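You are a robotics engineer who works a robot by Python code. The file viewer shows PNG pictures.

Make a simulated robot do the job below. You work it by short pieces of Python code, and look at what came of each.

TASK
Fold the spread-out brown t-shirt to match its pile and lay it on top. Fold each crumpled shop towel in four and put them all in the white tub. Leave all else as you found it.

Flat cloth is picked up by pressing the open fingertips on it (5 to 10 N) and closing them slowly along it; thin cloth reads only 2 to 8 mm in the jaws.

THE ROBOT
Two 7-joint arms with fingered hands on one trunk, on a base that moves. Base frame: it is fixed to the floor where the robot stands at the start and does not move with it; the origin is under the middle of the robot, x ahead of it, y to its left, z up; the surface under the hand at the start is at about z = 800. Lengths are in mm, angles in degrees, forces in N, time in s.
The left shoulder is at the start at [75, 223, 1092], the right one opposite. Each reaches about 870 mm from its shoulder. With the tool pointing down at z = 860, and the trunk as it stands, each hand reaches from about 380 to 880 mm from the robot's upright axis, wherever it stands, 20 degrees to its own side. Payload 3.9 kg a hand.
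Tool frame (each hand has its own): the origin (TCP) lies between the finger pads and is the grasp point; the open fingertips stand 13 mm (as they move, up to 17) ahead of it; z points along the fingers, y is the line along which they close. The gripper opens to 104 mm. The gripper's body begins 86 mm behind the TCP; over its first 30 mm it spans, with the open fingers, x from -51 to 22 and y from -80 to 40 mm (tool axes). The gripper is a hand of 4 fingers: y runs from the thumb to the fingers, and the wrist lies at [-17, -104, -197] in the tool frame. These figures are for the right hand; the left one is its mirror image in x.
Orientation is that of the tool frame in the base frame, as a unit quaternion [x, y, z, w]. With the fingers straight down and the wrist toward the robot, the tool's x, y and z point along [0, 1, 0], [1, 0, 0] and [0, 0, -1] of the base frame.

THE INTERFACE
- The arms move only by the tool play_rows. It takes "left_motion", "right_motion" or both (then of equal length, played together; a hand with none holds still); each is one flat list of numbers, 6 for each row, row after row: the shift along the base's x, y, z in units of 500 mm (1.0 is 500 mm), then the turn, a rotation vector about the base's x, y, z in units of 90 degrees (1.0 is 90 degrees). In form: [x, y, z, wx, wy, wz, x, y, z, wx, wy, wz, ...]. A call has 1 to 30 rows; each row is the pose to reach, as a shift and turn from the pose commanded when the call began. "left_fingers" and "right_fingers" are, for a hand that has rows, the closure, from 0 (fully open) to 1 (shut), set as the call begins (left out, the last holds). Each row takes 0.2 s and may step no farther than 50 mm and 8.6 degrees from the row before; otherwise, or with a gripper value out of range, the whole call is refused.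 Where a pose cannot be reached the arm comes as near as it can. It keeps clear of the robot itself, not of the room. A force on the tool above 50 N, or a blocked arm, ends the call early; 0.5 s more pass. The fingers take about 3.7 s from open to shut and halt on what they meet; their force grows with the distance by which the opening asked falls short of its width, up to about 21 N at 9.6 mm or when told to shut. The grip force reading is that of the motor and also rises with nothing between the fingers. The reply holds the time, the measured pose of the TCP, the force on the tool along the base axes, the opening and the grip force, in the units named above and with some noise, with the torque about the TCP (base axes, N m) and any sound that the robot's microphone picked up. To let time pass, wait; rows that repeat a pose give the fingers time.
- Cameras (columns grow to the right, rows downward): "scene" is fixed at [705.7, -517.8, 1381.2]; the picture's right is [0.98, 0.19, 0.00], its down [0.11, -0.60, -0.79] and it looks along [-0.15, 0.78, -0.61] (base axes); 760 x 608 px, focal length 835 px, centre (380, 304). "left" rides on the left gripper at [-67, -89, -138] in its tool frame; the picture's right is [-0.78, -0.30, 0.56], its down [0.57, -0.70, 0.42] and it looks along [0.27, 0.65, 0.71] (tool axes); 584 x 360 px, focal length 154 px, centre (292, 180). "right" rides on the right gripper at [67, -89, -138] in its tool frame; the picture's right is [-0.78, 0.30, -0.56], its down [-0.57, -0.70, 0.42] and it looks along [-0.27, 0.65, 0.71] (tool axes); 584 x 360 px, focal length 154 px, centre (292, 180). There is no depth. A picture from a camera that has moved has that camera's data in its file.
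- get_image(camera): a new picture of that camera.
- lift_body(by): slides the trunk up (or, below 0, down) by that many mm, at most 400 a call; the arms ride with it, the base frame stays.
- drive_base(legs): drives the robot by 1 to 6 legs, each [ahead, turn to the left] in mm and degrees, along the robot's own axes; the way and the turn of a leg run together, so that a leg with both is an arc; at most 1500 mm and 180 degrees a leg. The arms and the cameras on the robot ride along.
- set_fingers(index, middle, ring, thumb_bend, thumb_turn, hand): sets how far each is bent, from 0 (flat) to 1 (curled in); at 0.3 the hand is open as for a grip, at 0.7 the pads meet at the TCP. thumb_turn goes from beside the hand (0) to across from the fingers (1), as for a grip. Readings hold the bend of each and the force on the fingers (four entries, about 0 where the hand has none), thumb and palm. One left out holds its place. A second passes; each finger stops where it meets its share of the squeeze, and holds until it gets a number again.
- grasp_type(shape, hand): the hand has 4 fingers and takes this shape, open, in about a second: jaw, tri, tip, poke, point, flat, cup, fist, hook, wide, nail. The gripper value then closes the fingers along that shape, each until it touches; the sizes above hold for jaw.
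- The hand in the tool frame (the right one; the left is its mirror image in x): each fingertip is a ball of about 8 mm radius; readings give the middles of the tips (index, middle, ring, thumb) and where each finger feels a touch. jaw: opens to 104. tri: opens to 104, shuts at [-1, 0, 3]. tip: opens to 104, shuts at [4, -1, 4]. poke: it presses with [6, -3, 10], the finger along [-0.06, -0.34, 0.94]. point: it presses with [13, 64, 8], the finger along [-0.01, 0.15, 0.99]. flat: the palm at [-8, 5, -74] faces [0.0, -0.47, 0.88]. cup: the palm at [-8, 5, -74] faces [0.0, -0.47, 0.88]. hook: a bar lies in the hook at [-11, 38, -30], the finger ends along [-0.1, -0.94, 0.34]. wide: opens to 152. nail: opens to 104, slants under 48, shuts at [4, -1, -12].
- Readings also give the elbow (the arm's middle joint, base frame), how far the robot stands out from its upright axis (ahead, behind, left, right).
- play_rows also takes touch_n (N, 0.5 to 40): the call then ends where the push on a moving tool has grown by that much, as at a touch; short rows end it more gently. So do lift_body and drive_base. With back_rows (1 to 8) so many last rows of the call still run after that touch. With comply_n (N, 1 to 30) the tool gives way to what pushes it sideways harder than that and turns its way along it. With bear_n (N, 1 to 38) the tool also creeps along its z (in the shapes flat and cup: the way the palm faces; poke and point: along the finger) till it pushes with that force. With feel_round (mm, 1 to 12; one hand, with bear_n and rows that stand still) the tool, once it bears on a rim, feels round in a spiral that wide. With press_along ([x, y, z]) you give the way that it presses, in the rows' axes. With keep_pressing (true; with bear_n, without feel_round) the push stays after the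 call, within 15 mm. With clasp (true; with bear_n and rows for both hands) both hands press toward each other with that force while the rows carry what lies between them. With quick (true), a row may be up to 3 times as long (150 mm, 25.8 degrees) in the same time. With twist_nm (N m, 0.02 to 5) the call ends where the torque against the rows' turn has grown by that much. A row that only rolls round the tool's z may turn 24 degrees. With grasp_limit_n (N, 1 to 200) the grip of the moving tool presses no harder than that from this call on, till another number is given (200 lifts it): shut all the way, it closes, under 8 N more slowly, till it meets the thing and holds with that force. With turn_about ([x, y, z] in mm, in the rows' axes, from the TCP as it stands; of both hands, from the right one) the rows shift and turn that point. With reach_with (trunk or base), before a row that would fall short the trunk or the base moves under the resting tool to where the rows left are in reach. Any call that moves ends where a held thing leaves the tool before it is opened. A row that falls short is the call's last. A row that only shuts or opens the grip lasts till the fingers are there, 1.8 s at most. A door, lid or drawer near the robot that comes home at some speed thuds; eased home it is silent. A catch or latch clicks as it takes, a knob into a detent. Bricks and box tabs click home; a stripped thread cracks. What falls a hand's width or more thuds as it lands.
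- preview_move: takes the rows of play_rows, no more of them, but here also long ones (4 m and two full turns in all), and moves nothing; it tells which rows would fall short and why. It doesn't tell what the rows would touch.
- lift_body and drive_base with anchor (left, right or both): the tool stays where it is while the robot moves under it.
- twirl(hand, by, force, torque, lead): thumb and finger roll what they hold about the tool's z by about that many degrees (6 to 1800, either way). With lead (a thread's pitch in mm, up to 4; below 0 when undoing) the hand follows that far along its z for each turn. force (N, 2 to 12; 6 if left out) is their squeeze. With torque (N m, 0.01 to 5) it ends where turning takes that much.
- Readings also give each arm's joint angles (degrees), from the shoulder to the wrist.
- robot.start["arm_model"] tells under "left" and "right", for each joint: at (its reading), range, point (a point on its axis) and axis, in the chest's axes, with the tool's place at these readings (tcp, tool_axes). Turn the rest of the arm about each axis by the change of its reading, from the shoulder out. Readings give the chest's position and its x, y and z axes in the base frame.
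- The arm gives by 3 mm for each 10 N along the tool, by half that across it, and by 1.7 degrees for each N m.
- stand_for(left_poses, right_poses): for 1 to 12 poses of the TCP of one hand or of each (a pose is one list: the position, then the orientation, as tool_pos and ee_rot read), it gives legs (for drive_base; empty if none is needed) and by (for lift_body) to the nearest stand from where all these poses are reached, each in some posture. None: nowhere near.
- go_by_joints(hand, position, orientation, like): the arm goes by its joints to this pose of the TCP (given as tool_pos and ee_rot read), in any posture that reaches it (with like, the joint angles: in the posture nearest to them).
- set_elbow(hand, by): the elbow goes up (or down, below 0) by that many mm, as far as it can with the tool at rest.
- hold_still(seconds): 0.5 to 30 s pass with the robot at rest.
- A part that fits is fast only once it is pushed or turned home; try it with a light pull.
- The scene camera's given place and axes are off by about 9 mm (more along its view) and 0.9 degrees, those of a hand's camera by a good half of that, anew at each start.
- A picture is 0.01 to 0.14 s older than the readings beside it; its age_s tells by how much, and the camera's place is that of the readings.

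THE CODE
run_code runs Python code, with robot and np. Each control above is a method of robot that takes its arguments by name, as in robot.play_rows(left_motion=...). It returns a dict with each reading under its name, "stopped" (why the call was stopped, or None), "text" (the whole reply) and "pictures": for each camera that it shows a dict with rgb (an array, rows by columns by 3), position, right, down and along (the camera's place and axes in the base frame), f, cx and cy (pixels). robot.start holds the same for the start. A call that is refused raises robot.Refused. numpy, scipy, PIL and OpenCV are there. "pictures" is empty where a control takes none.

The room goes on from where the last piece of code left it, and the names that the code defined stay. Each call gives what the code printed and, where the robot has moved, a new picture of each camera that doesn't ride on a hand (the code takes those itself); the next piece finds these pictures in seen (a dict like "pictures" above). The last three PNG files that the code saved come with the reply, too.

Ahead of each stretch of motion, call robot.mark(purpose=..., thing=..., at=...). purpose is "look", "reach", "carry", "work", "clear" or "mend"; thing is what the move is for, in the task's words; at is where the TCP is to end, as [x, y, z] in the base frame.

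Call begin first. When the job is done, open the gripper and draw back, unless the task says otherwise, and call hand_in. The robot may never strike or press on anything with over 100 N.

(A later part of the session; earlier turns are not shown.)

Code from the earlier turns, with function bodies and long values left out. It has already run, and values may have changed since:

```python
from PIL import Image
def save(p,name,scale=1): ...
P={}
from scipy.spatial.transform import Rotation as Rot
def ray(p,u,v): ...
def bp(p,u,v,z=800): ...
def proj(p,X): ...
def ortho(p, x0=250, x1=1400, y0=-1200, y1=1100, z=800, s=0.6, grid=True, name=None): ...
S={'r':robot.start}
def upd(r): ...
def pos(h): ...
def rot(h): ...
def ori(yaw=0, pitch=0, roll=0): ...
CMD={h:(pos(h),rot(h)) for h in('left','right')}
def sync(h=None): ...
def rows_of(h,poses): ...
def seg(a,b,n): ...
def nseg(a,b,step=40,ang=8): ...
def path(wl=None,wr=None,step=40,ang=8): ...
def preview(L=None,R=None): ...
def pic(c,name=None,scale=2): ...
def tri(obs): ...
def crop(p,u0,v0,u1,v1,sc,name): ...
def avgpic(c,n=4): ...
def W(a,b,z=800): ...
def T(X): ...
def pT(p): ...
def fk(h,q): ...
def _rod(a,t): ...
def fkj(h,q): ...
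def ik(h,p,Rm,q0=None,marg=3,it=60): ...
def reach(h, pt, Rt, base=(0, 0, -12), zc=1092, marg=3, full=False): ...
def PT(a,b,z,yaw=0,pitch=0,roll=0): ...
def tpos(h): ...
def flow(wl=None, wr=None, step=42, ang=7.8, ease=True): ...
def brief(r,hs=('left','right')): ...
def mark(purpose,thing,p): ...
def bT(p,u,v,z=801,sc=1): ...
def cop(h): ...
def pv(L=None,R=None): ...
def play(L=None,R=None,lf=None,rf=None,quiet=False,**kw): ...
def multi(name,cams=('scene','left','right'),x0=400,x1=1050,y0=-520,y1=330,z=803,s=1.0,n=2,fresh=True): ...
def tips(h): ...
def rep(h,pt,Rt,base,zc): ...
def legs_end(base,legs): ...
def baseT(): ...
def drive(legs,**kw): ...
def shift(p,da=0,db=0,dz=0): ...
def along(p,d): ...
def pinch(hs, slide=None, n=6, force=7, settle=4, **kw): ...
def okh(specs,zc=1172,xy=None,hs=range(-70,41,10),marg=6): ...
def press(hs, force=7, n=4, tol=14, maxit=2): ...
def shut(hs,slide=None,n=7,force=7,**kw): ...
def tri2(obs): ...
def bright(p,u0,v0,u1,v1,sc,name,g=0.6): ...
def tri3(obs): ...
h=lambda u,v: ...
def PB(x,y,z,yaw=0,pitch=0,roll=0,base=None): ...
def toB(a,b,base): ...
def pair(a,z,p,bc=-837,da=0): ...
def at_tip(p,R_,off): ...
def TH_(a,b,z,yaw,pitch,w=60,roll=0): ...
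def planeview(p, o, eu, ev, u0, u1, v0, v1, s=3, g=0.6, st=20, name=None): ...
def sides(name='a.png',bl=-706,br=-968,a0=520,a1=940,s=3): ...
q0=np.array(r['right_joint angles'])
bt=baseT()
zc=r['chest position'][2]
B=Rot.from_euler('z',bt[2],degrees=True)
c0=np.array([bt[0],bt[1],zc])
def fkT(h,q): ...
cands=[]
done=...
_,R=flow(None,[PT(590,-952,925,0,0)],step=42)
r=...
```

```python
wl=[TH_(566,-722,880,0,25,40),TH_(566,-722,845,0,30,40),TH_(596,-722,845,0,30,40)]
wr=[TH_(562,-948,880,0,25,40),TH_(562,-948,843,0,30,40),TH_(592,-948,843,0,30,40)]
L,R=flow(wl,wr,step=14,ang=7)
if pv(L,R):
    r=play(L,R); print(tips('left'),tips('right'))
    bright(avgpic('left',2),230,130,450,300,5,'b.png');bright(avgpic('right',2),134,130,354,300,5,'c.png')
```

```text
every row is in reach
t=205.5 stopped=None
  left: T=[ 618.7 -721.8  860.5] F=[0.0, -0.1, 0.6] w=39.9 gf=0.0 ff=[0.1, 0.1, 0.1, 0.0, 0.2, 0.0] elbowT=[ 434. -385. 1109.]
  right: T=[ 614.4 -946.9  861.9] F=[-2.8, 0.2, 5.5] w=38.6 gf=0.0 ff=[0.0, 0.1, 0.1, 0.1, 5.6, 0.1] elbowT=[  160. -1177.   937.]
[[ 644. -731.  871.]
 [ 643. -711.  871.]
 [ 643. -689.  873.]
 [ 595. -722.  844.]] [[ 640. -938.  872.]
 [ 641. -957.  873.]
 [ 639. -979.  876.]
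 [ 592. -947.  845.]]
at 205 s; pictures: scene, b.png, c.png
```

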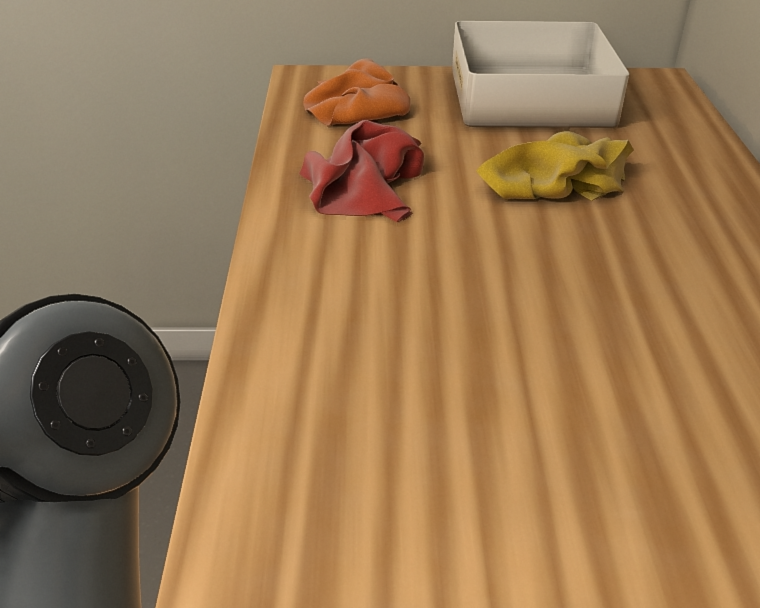

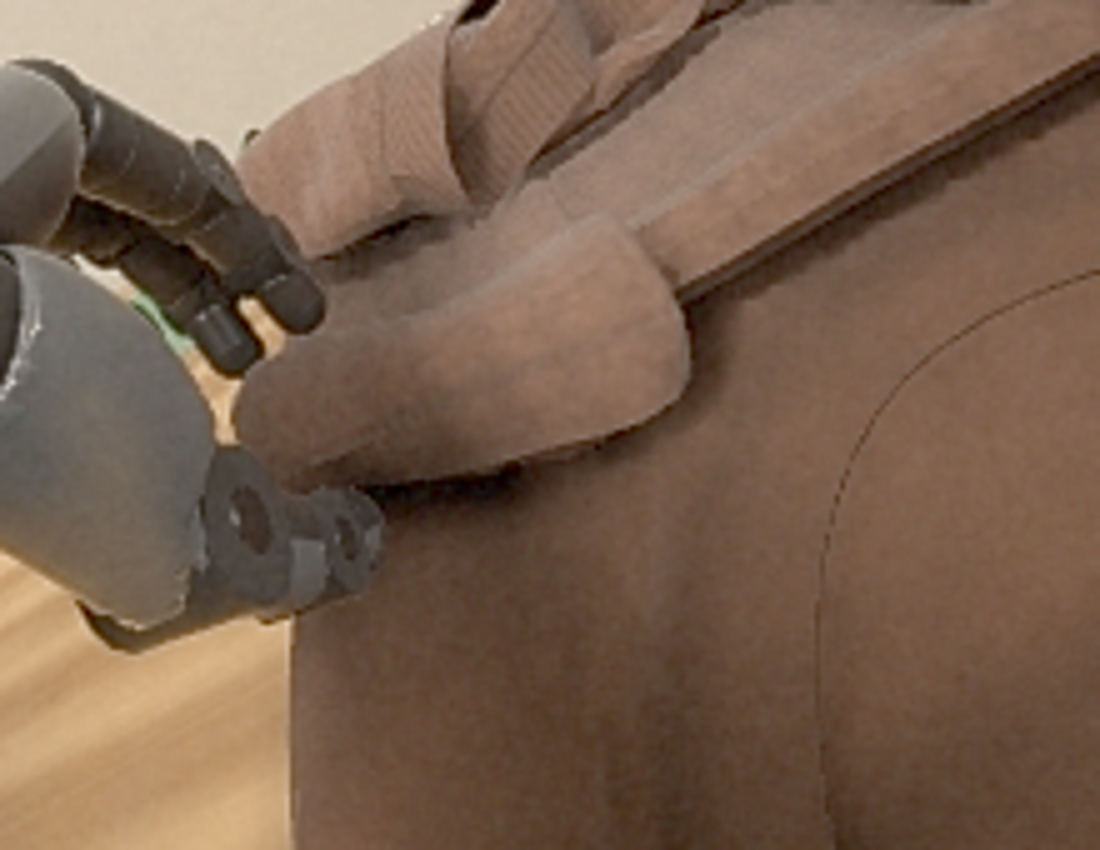

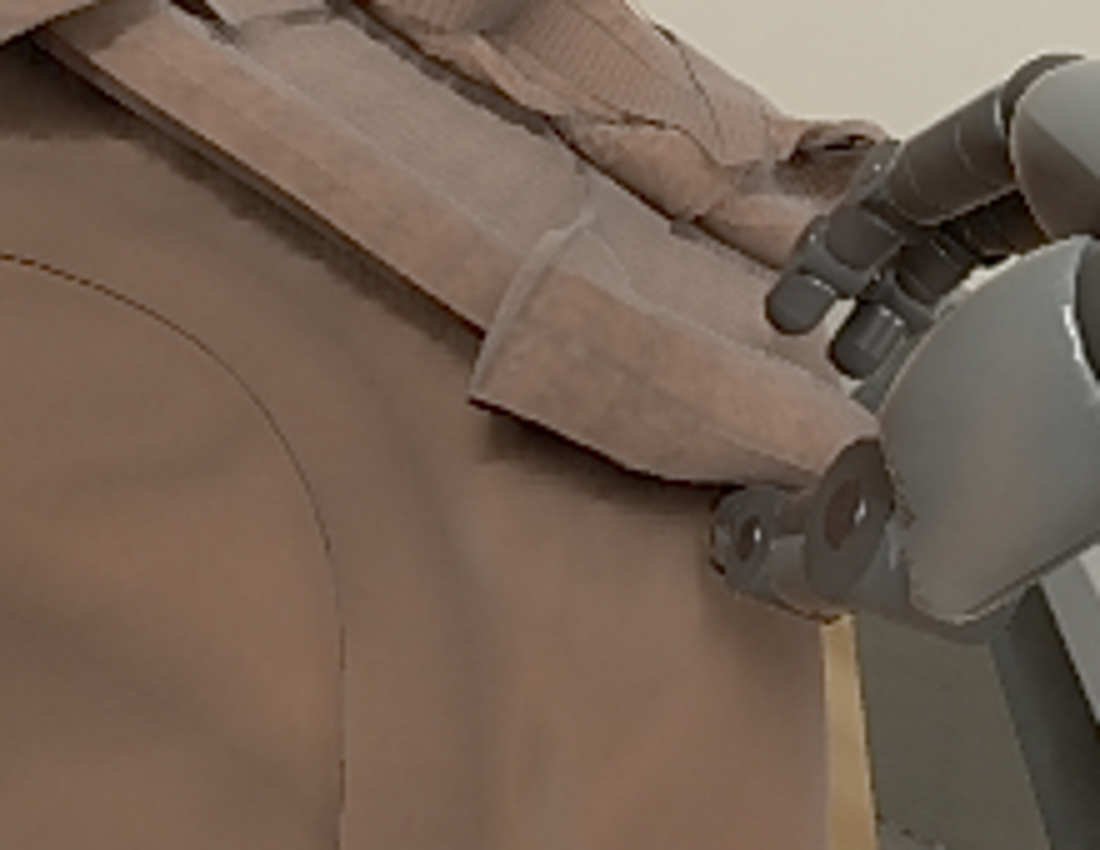

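```python
sync()
gl=PT(610,-722,858,0,30); gr=PT(606,-947,859,0,30)
r=play(seg(CMD['left'],gl,5)+[gl]*3,seg(CMD['right'],gr,5)+[gr]*3,lf=1,rf=1)
L,R=flow([PT(598,-719,885,0,30),PT(578,-717,888,0,30)],[PT(596,-951,885,0,30),PT(578,-954,888,0,30)],step=12)
r=play(L,R)
bright(avgpic('left',2),230,60,560,330,3.5,'b.png');bright(avgpic('right',2),24,60,354,330,3.5,'c.png')
```

```text
t=207.6 stopped=None
  left: T=[ 610.5 -722.   858.4] F=[0.3, 0.5, 2.5] w=0.0 gf=15.5 ff=[0.0, 0.1, 0.1, 0.1, 0.1, 0.0] elbowT=[ 433. -386. 1103.]
  right: T=[ 606.8 -947.   856.9] F=[0.5, 0.8, 1.6] w=0.0 gf=21.1 ff=[0.0, 0.0, 0.0, 0.1, 0.1, 0.0] elbowT=[  151. -1177.   938.]
t=209.4 stopped=None
  left: T=[ 578.7 -717.3  887.2] F=[0.7, -0.5, 0.2] w=0.0 gf=20.5 ff=[0.1, 0.0, 0.0, 0.0, 0.1, 0.0] elbowT=[ 426. -374. 1109.]
  right: T=[ 578.2 -954.   887.7] F=[-0.1, 0.6, -0.4] w=0.0 gf=20.7 ff=[0.0, 0.1, 0.0, 0.0, 0.1, 0.0] elbowT=[  129. -1190.   954.]
at 210 s; pictures: scene, b.png, c.png
```

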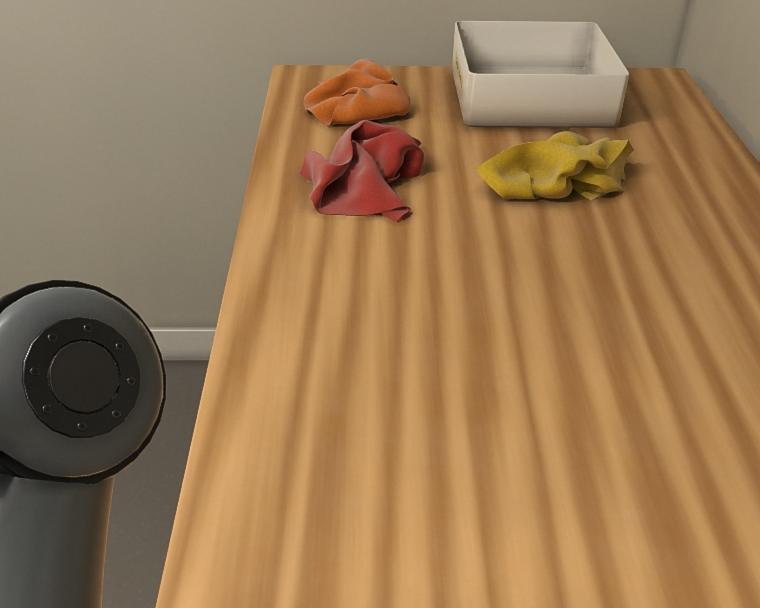

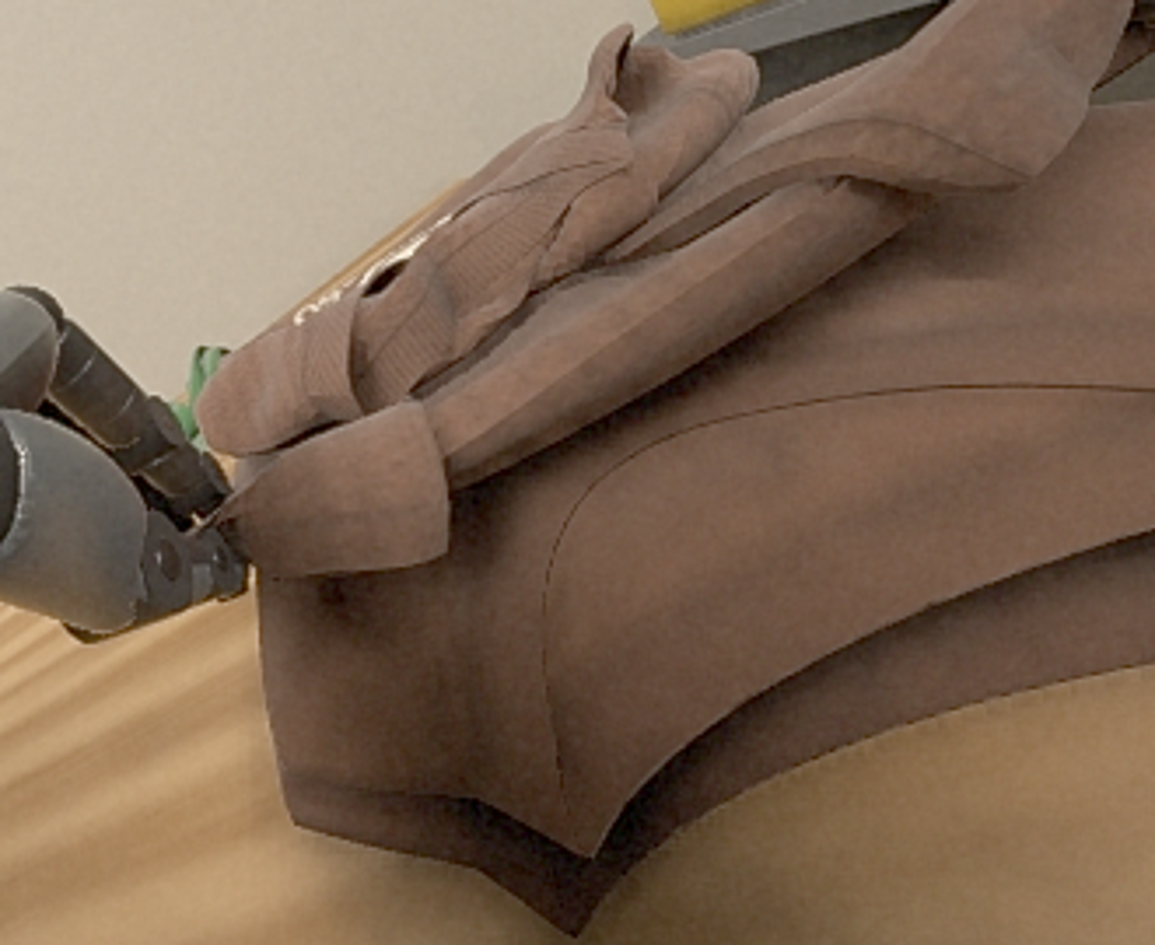

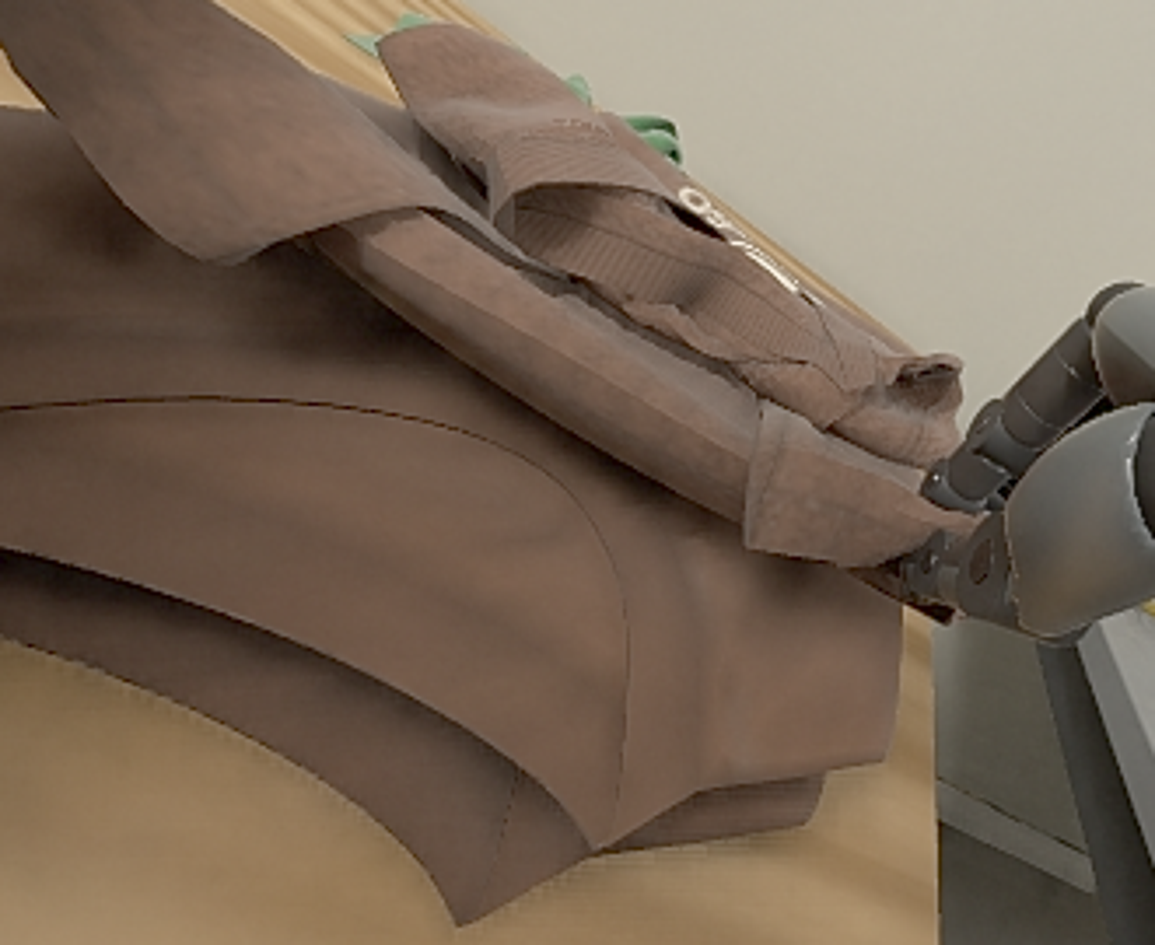

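```python
L,R=flow([PT(606,-711,945,0,30)],[PT(606,-961,945,0,30)],step=14)
r=play(L,R)
bright(avgpic('left',2),230,60,560,330,3.5,'b.png');bright(avgpic('right',2),24,60,354,330,3.5,'c.png')
```

```text
t=211.4 stopped=None
  left: T=[ 606.5 -711.5  945. ] F=[0.5, -1.7, -0.2] w=0.0 gf=20.9 ff=[0.1, 0.0, 0.0, 0.0, 0.0, 0.0] elbowT=[ 421. -360. 1149.]
  right: T=[ 605.7 -960.8  944.1] F=[-0.3, 2.2, -0.1] w=0.0 gf=20.7 ff=[0.0, 0.1, 0.0, 0.1, 0.0, 0.1] elbowT=[  174. -1196.   948.]
at 212 s; pictures: scene, b.png, c.png
```

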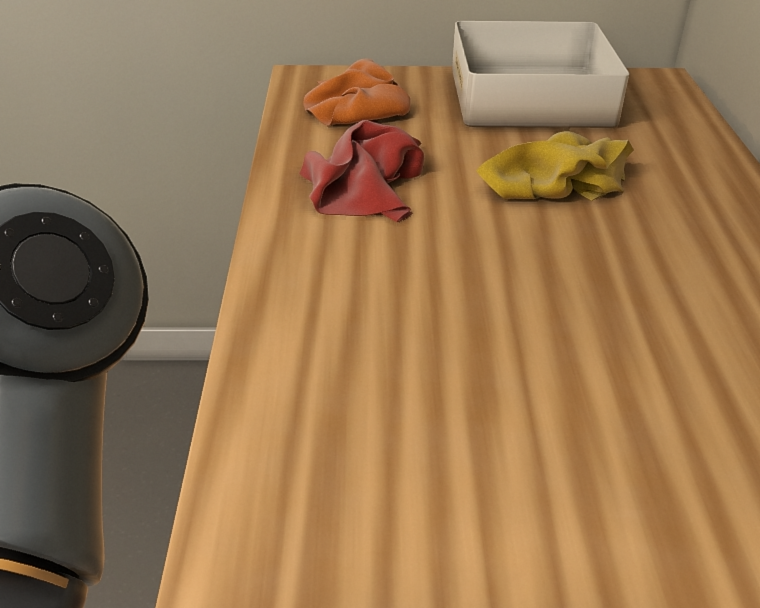

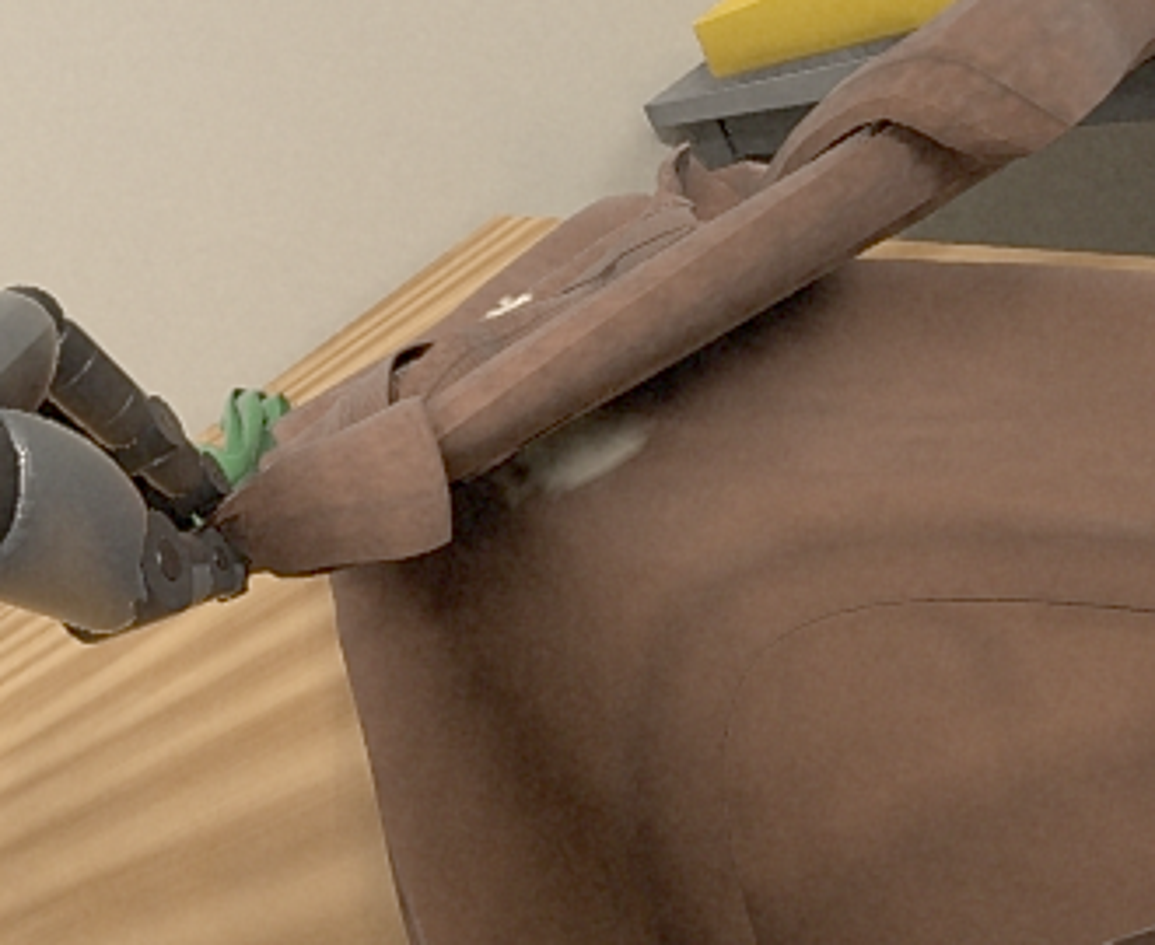

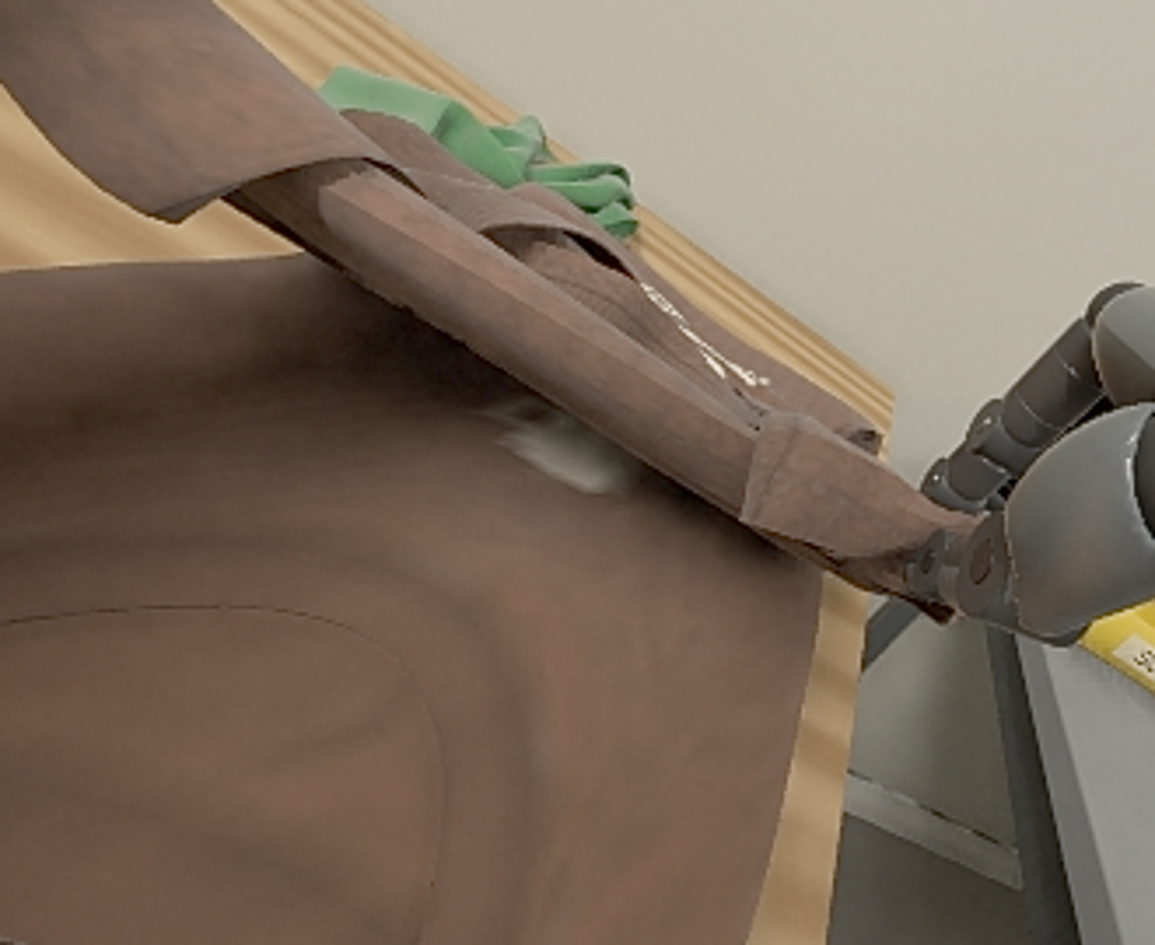

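```python
L,R=flow([PT(606,-717,935,0,-40)],[PT(606,-955,935,0,-40)],step=14,ang=7.5)
if pv(L,R):
    r=play(L,R)
    save(avgpic('left',2),'b.png',2);save(avgpic('right',2),'c.png',2)
```

```text
every row is in reach
t=214.6 stopped=None
  left: T=[ 607.  -717.2  934.7] F=[0.1, -0.6, 0.3] w=0.0 gf=20.9 ff=[0.0, 0.0, 0.0, 0.1, 0.1, 0.0] elbowT=[ 458. -408. 1118.]
  right: T=[ 606.3 -954.9  934.8] F=[0.7, 1.1, -0.6] w=0.0 gf=21.7 ff=[0.1, 0.1, 0.1, 0.0, 0.1, 0.0] elbowT=[  402. -1188.  1029.]
at 215 s; pictures: scene, b.png, c.png
```

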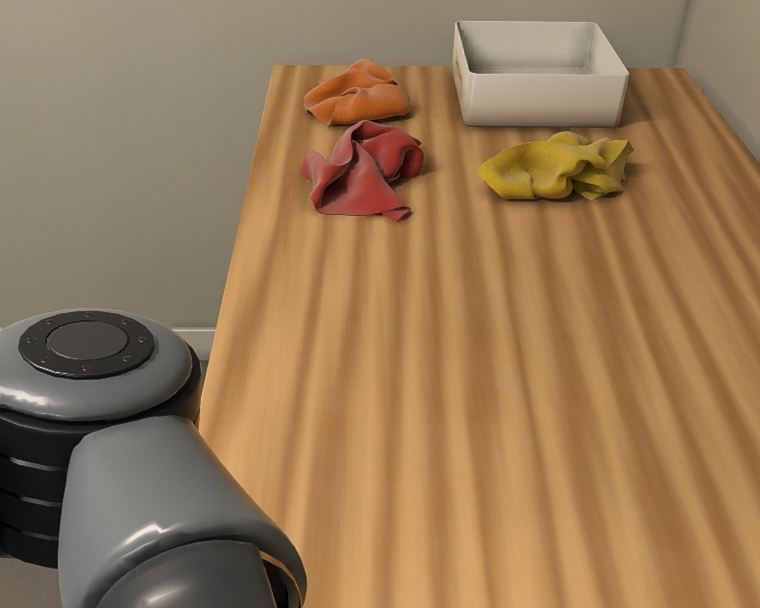

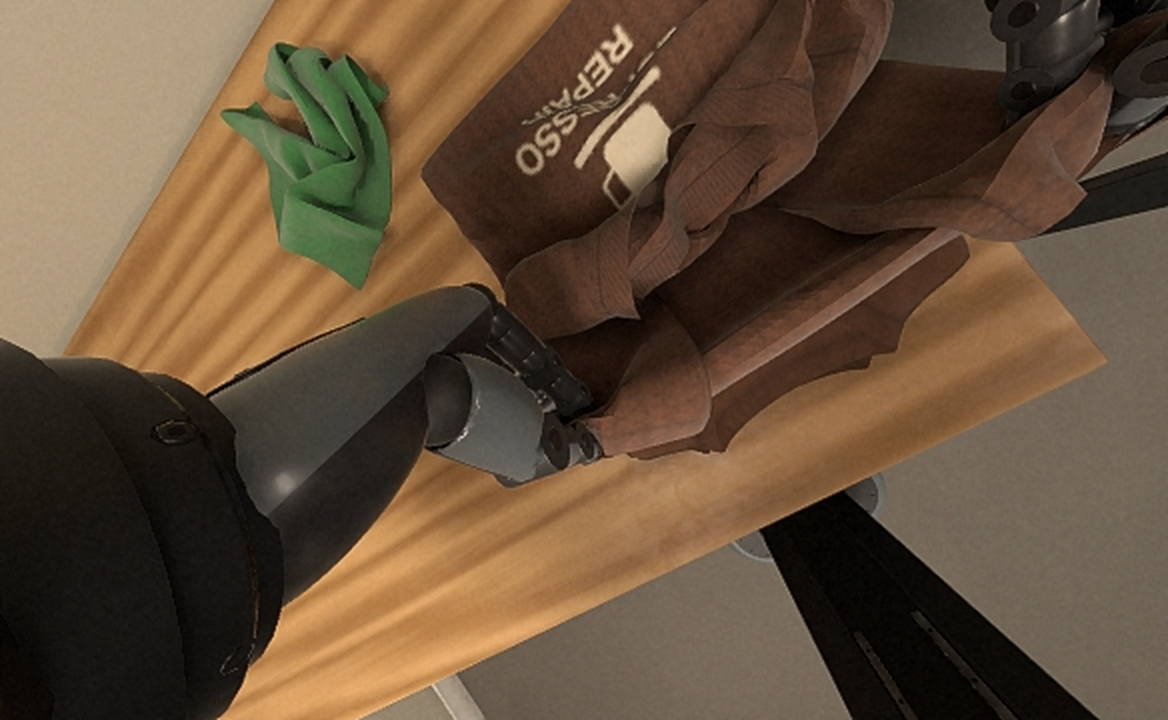

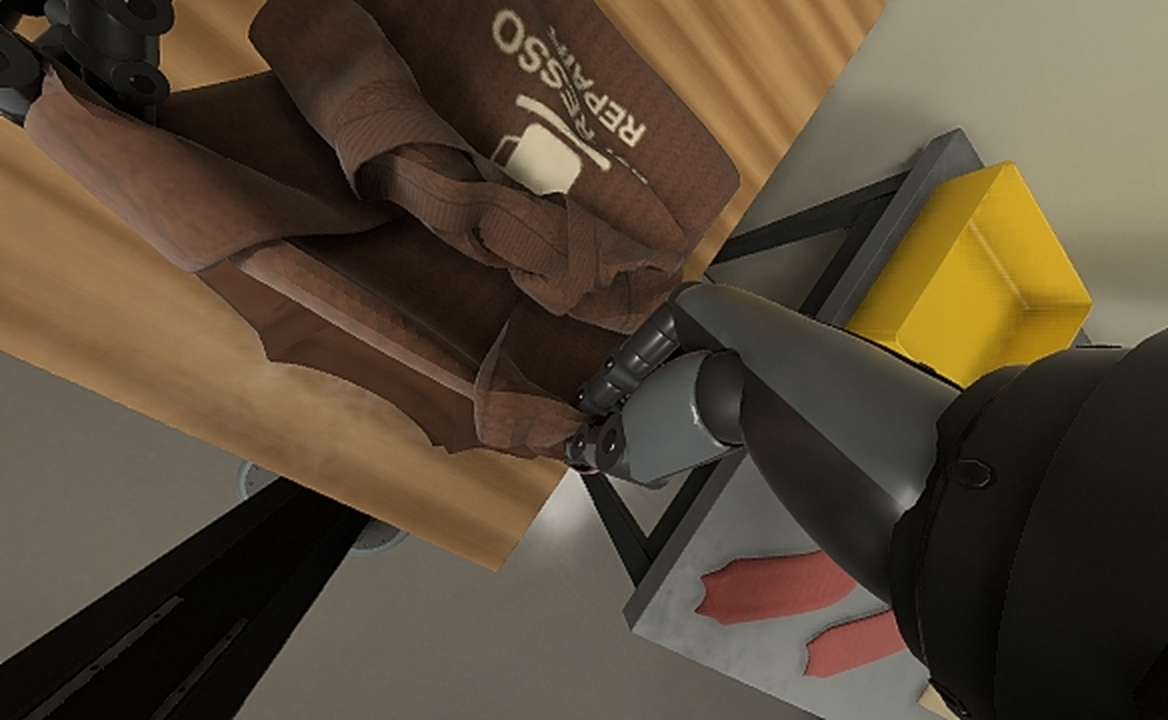

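```python
print(tpos('left'), tpos('right'), baseT())
for c in ('scene','left','right'):
    P[c]=robot.get_image(camera=c)['pictures'][c] if False else pic(c)
save(P['left'],'l.png',2); save(P['right'],'r.png',2)
```

```text
[ 607.  -717.2  934.7] [ 606.3 -954.9  934.8] (np.float64(138.74192690879755), np.float64(-793.0766972478979), 0.1999999999999993)
at 215 s; pictures: l.png, r.png
```

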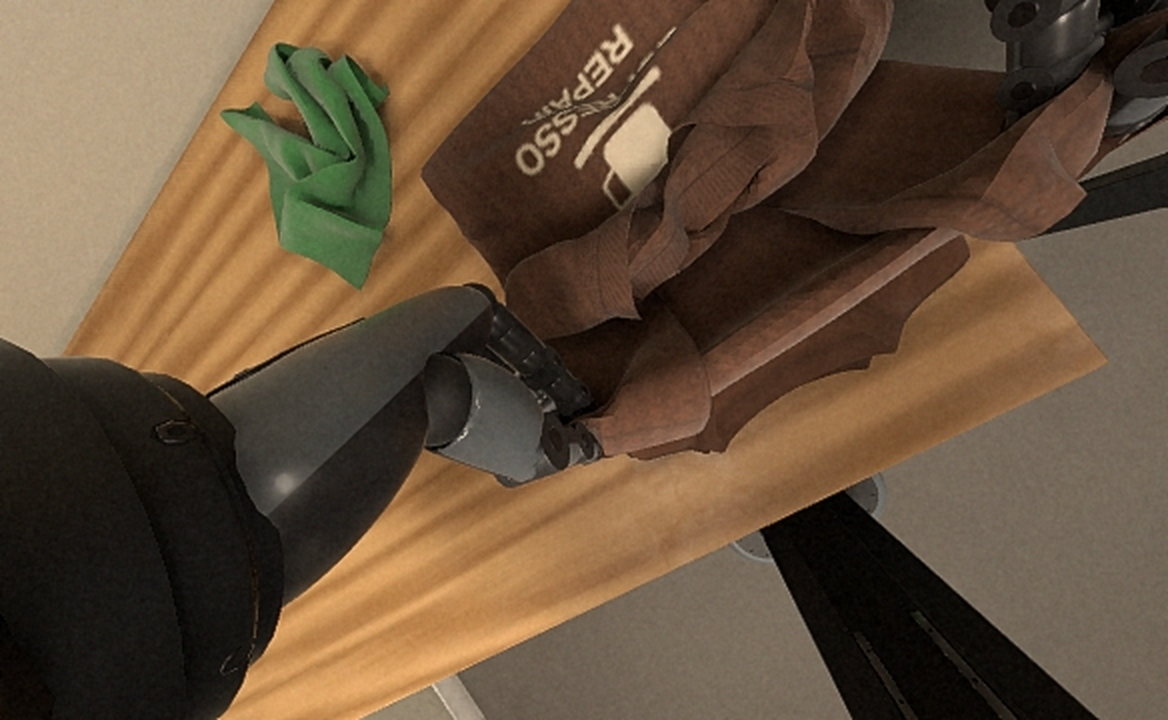

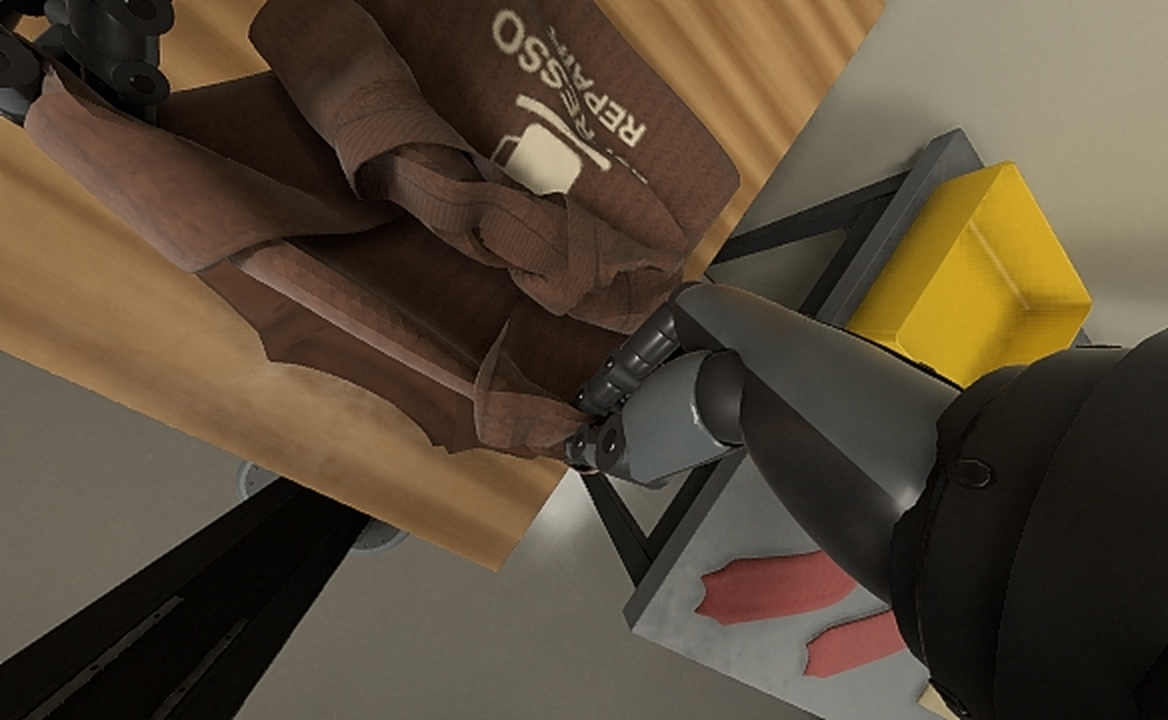

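```python
for c in ('left','right'): P[c]=avgpic(c,4)
bright(P['left'],240,0,584,260,4,'l.png'); bright(P['right'],0,0,380,260,4,'r.png')
def planeviews(a0=500,a1=940,z0=795,z1=980,s=3,name='a.png',bl=-836,br=-836):
    Image.fromarray(np.vstack([planeview(P['left'],(0,bl,0),(1,0,0),(0,0,1),a0,a1,z0,z1,s),planeview(P['right'],(0,br,0),(1,0,0),(0,0,1),a0,a1,z0,z1,s)])).save(name)
planeviews()
print(T(P['left']['position']),T(P['right']['position']))
```

```text
[ 626.38022934 -784.98559113 1097.7       ] [ 626.65467493 -887.58468801 1096.1       ]
at 215 s; pictures: l.png, r.png, a.png
```

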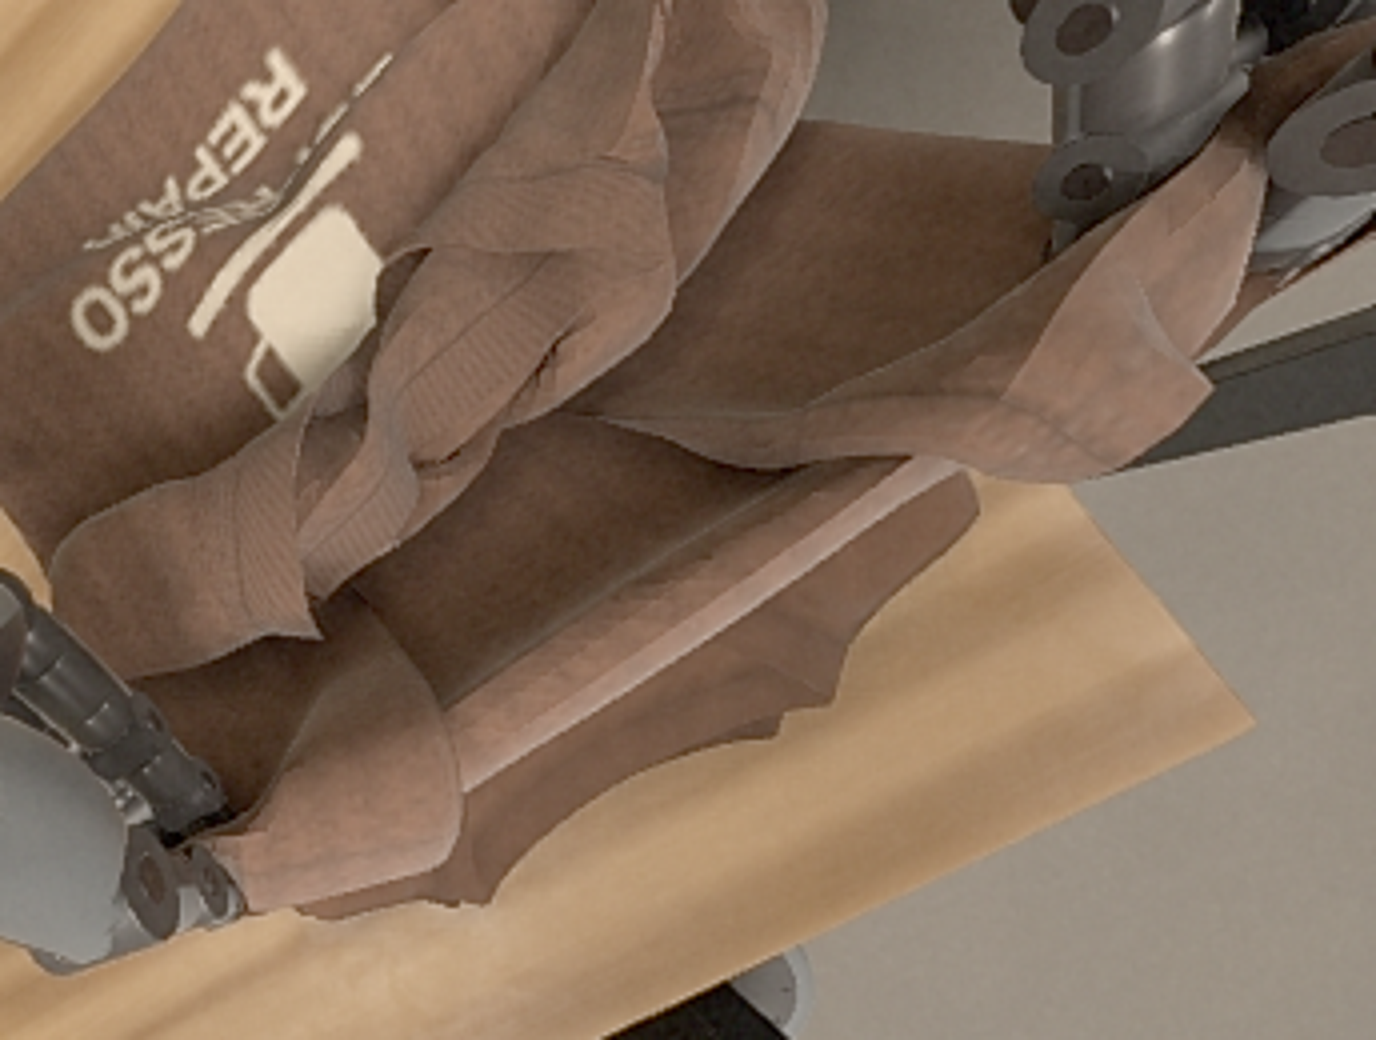

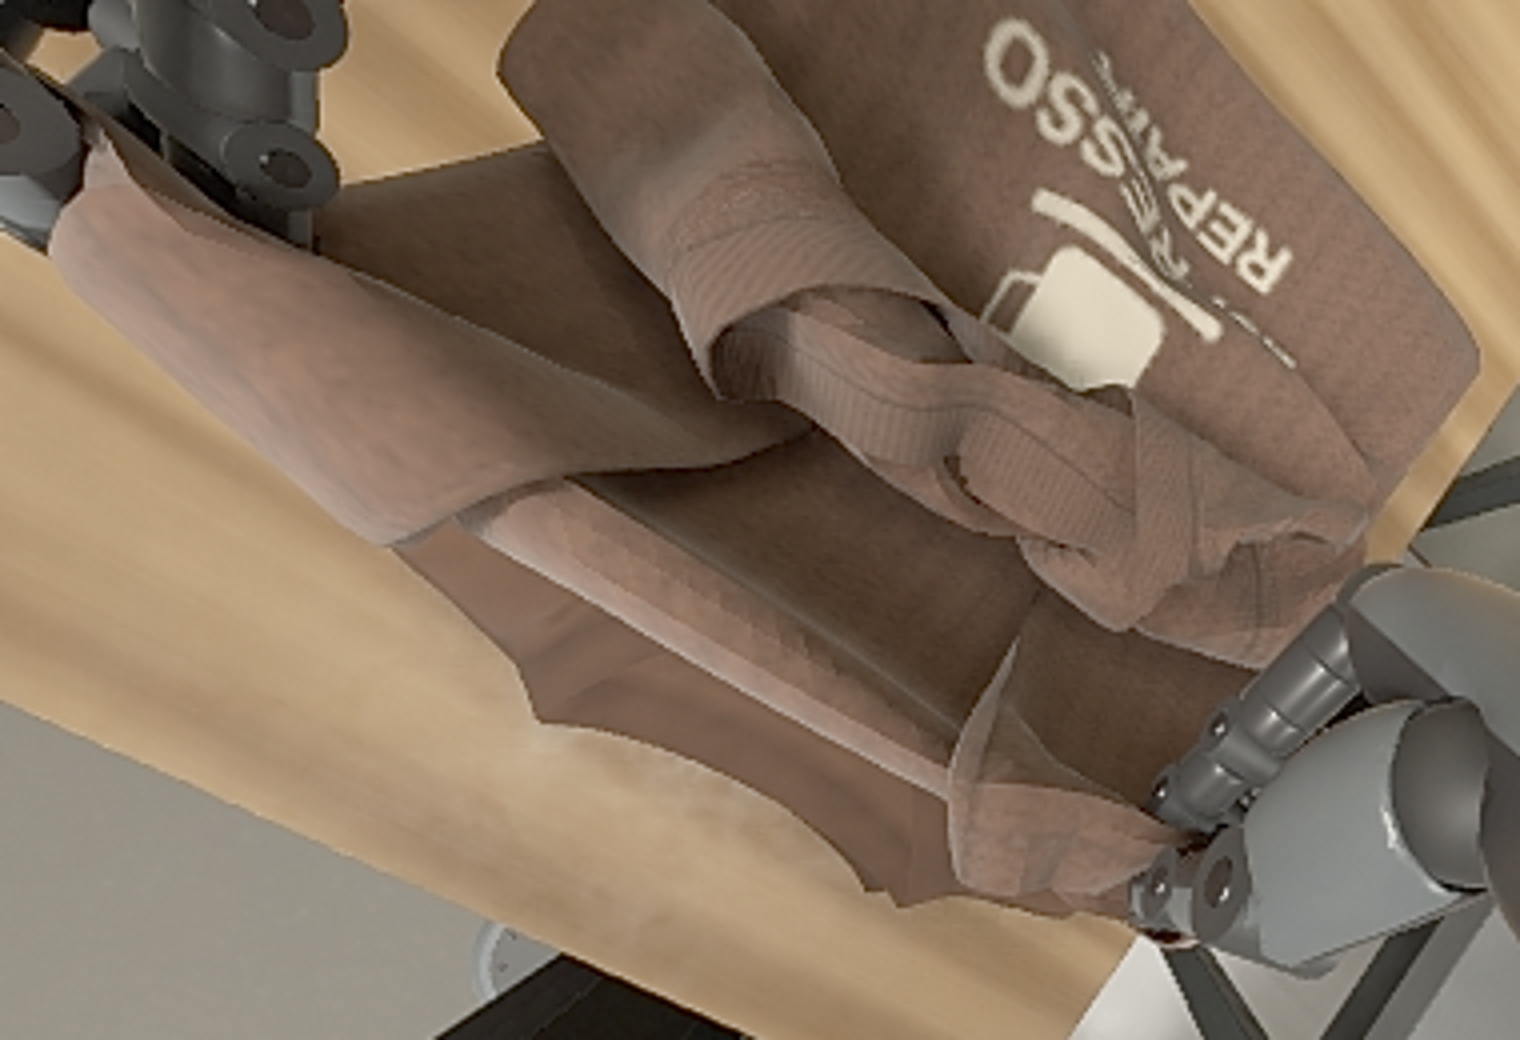

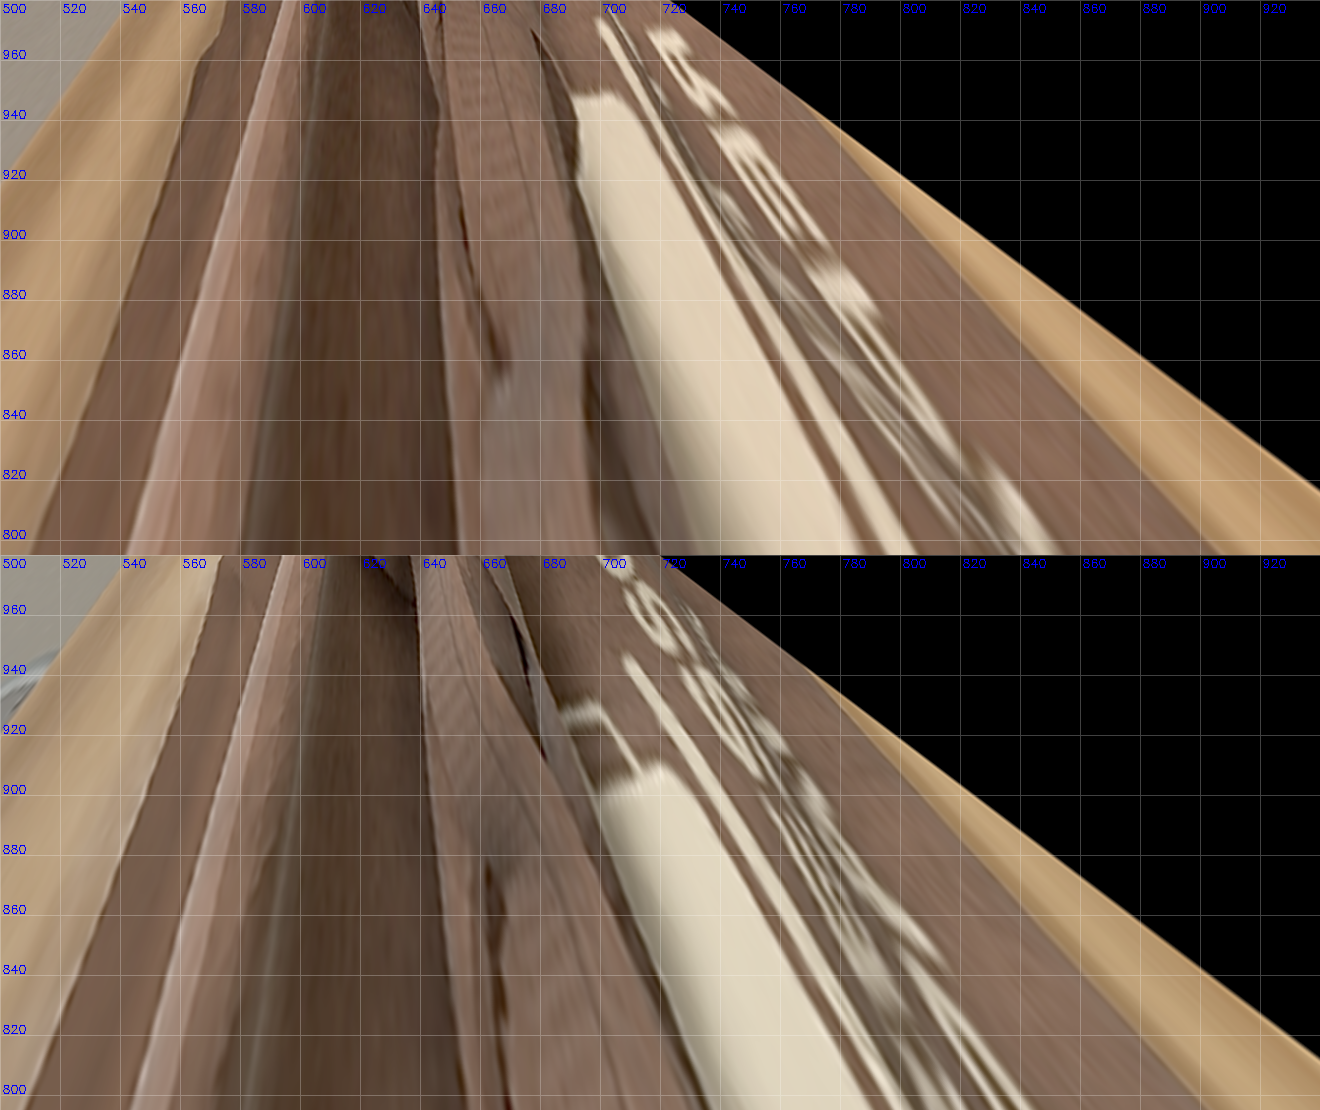

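```python
bl,br=-716,-956
mark('mend','brown t-shirt hem',PT(556,bl,872,0,-40))
L,R=flow([PT(575,bl,905,0,-40),PT(556,bl,872,0,-40)],[PT(575,br,905,0,-40),PT(556,br,872,0,-40)],step=20)
if pv(L,R): play(L,R)
for c in ('left','right'): P[c]=avgpic(c,3)
bright(P['left'],240,0,584,260,3,'l.png'); bright(P['right'],0,0,380,260,3,'r.png')
multi('a.png',('left','right'),x0=470,x1=950,y0=-1010,y1=-660,z=845,s=2,fresh=False)
```

```text
every row is in reach
t=216.5 stopped=None
  left: T=[ 556.9 -716.3  871.9] F=[0.6, -0.5, 0.4] w=0.0 gf=21.2 ff=[0.0, 0.1, 0.1, 0.0, 0.1, 0.0] elbowT=[ 433. -389. 1090.]
  right: T=[ 556.2 -956.   871.9] F=[1.4, 1.5, -0.2] w=0.0 gf=21.0 ff=[0.0, 0.0, 0.0, 0.0, 0.0, 0.1] elbowT=[  370. -1238.  1063.]
at 217 s; pictures: scene, l.png, r.png, a.png
```

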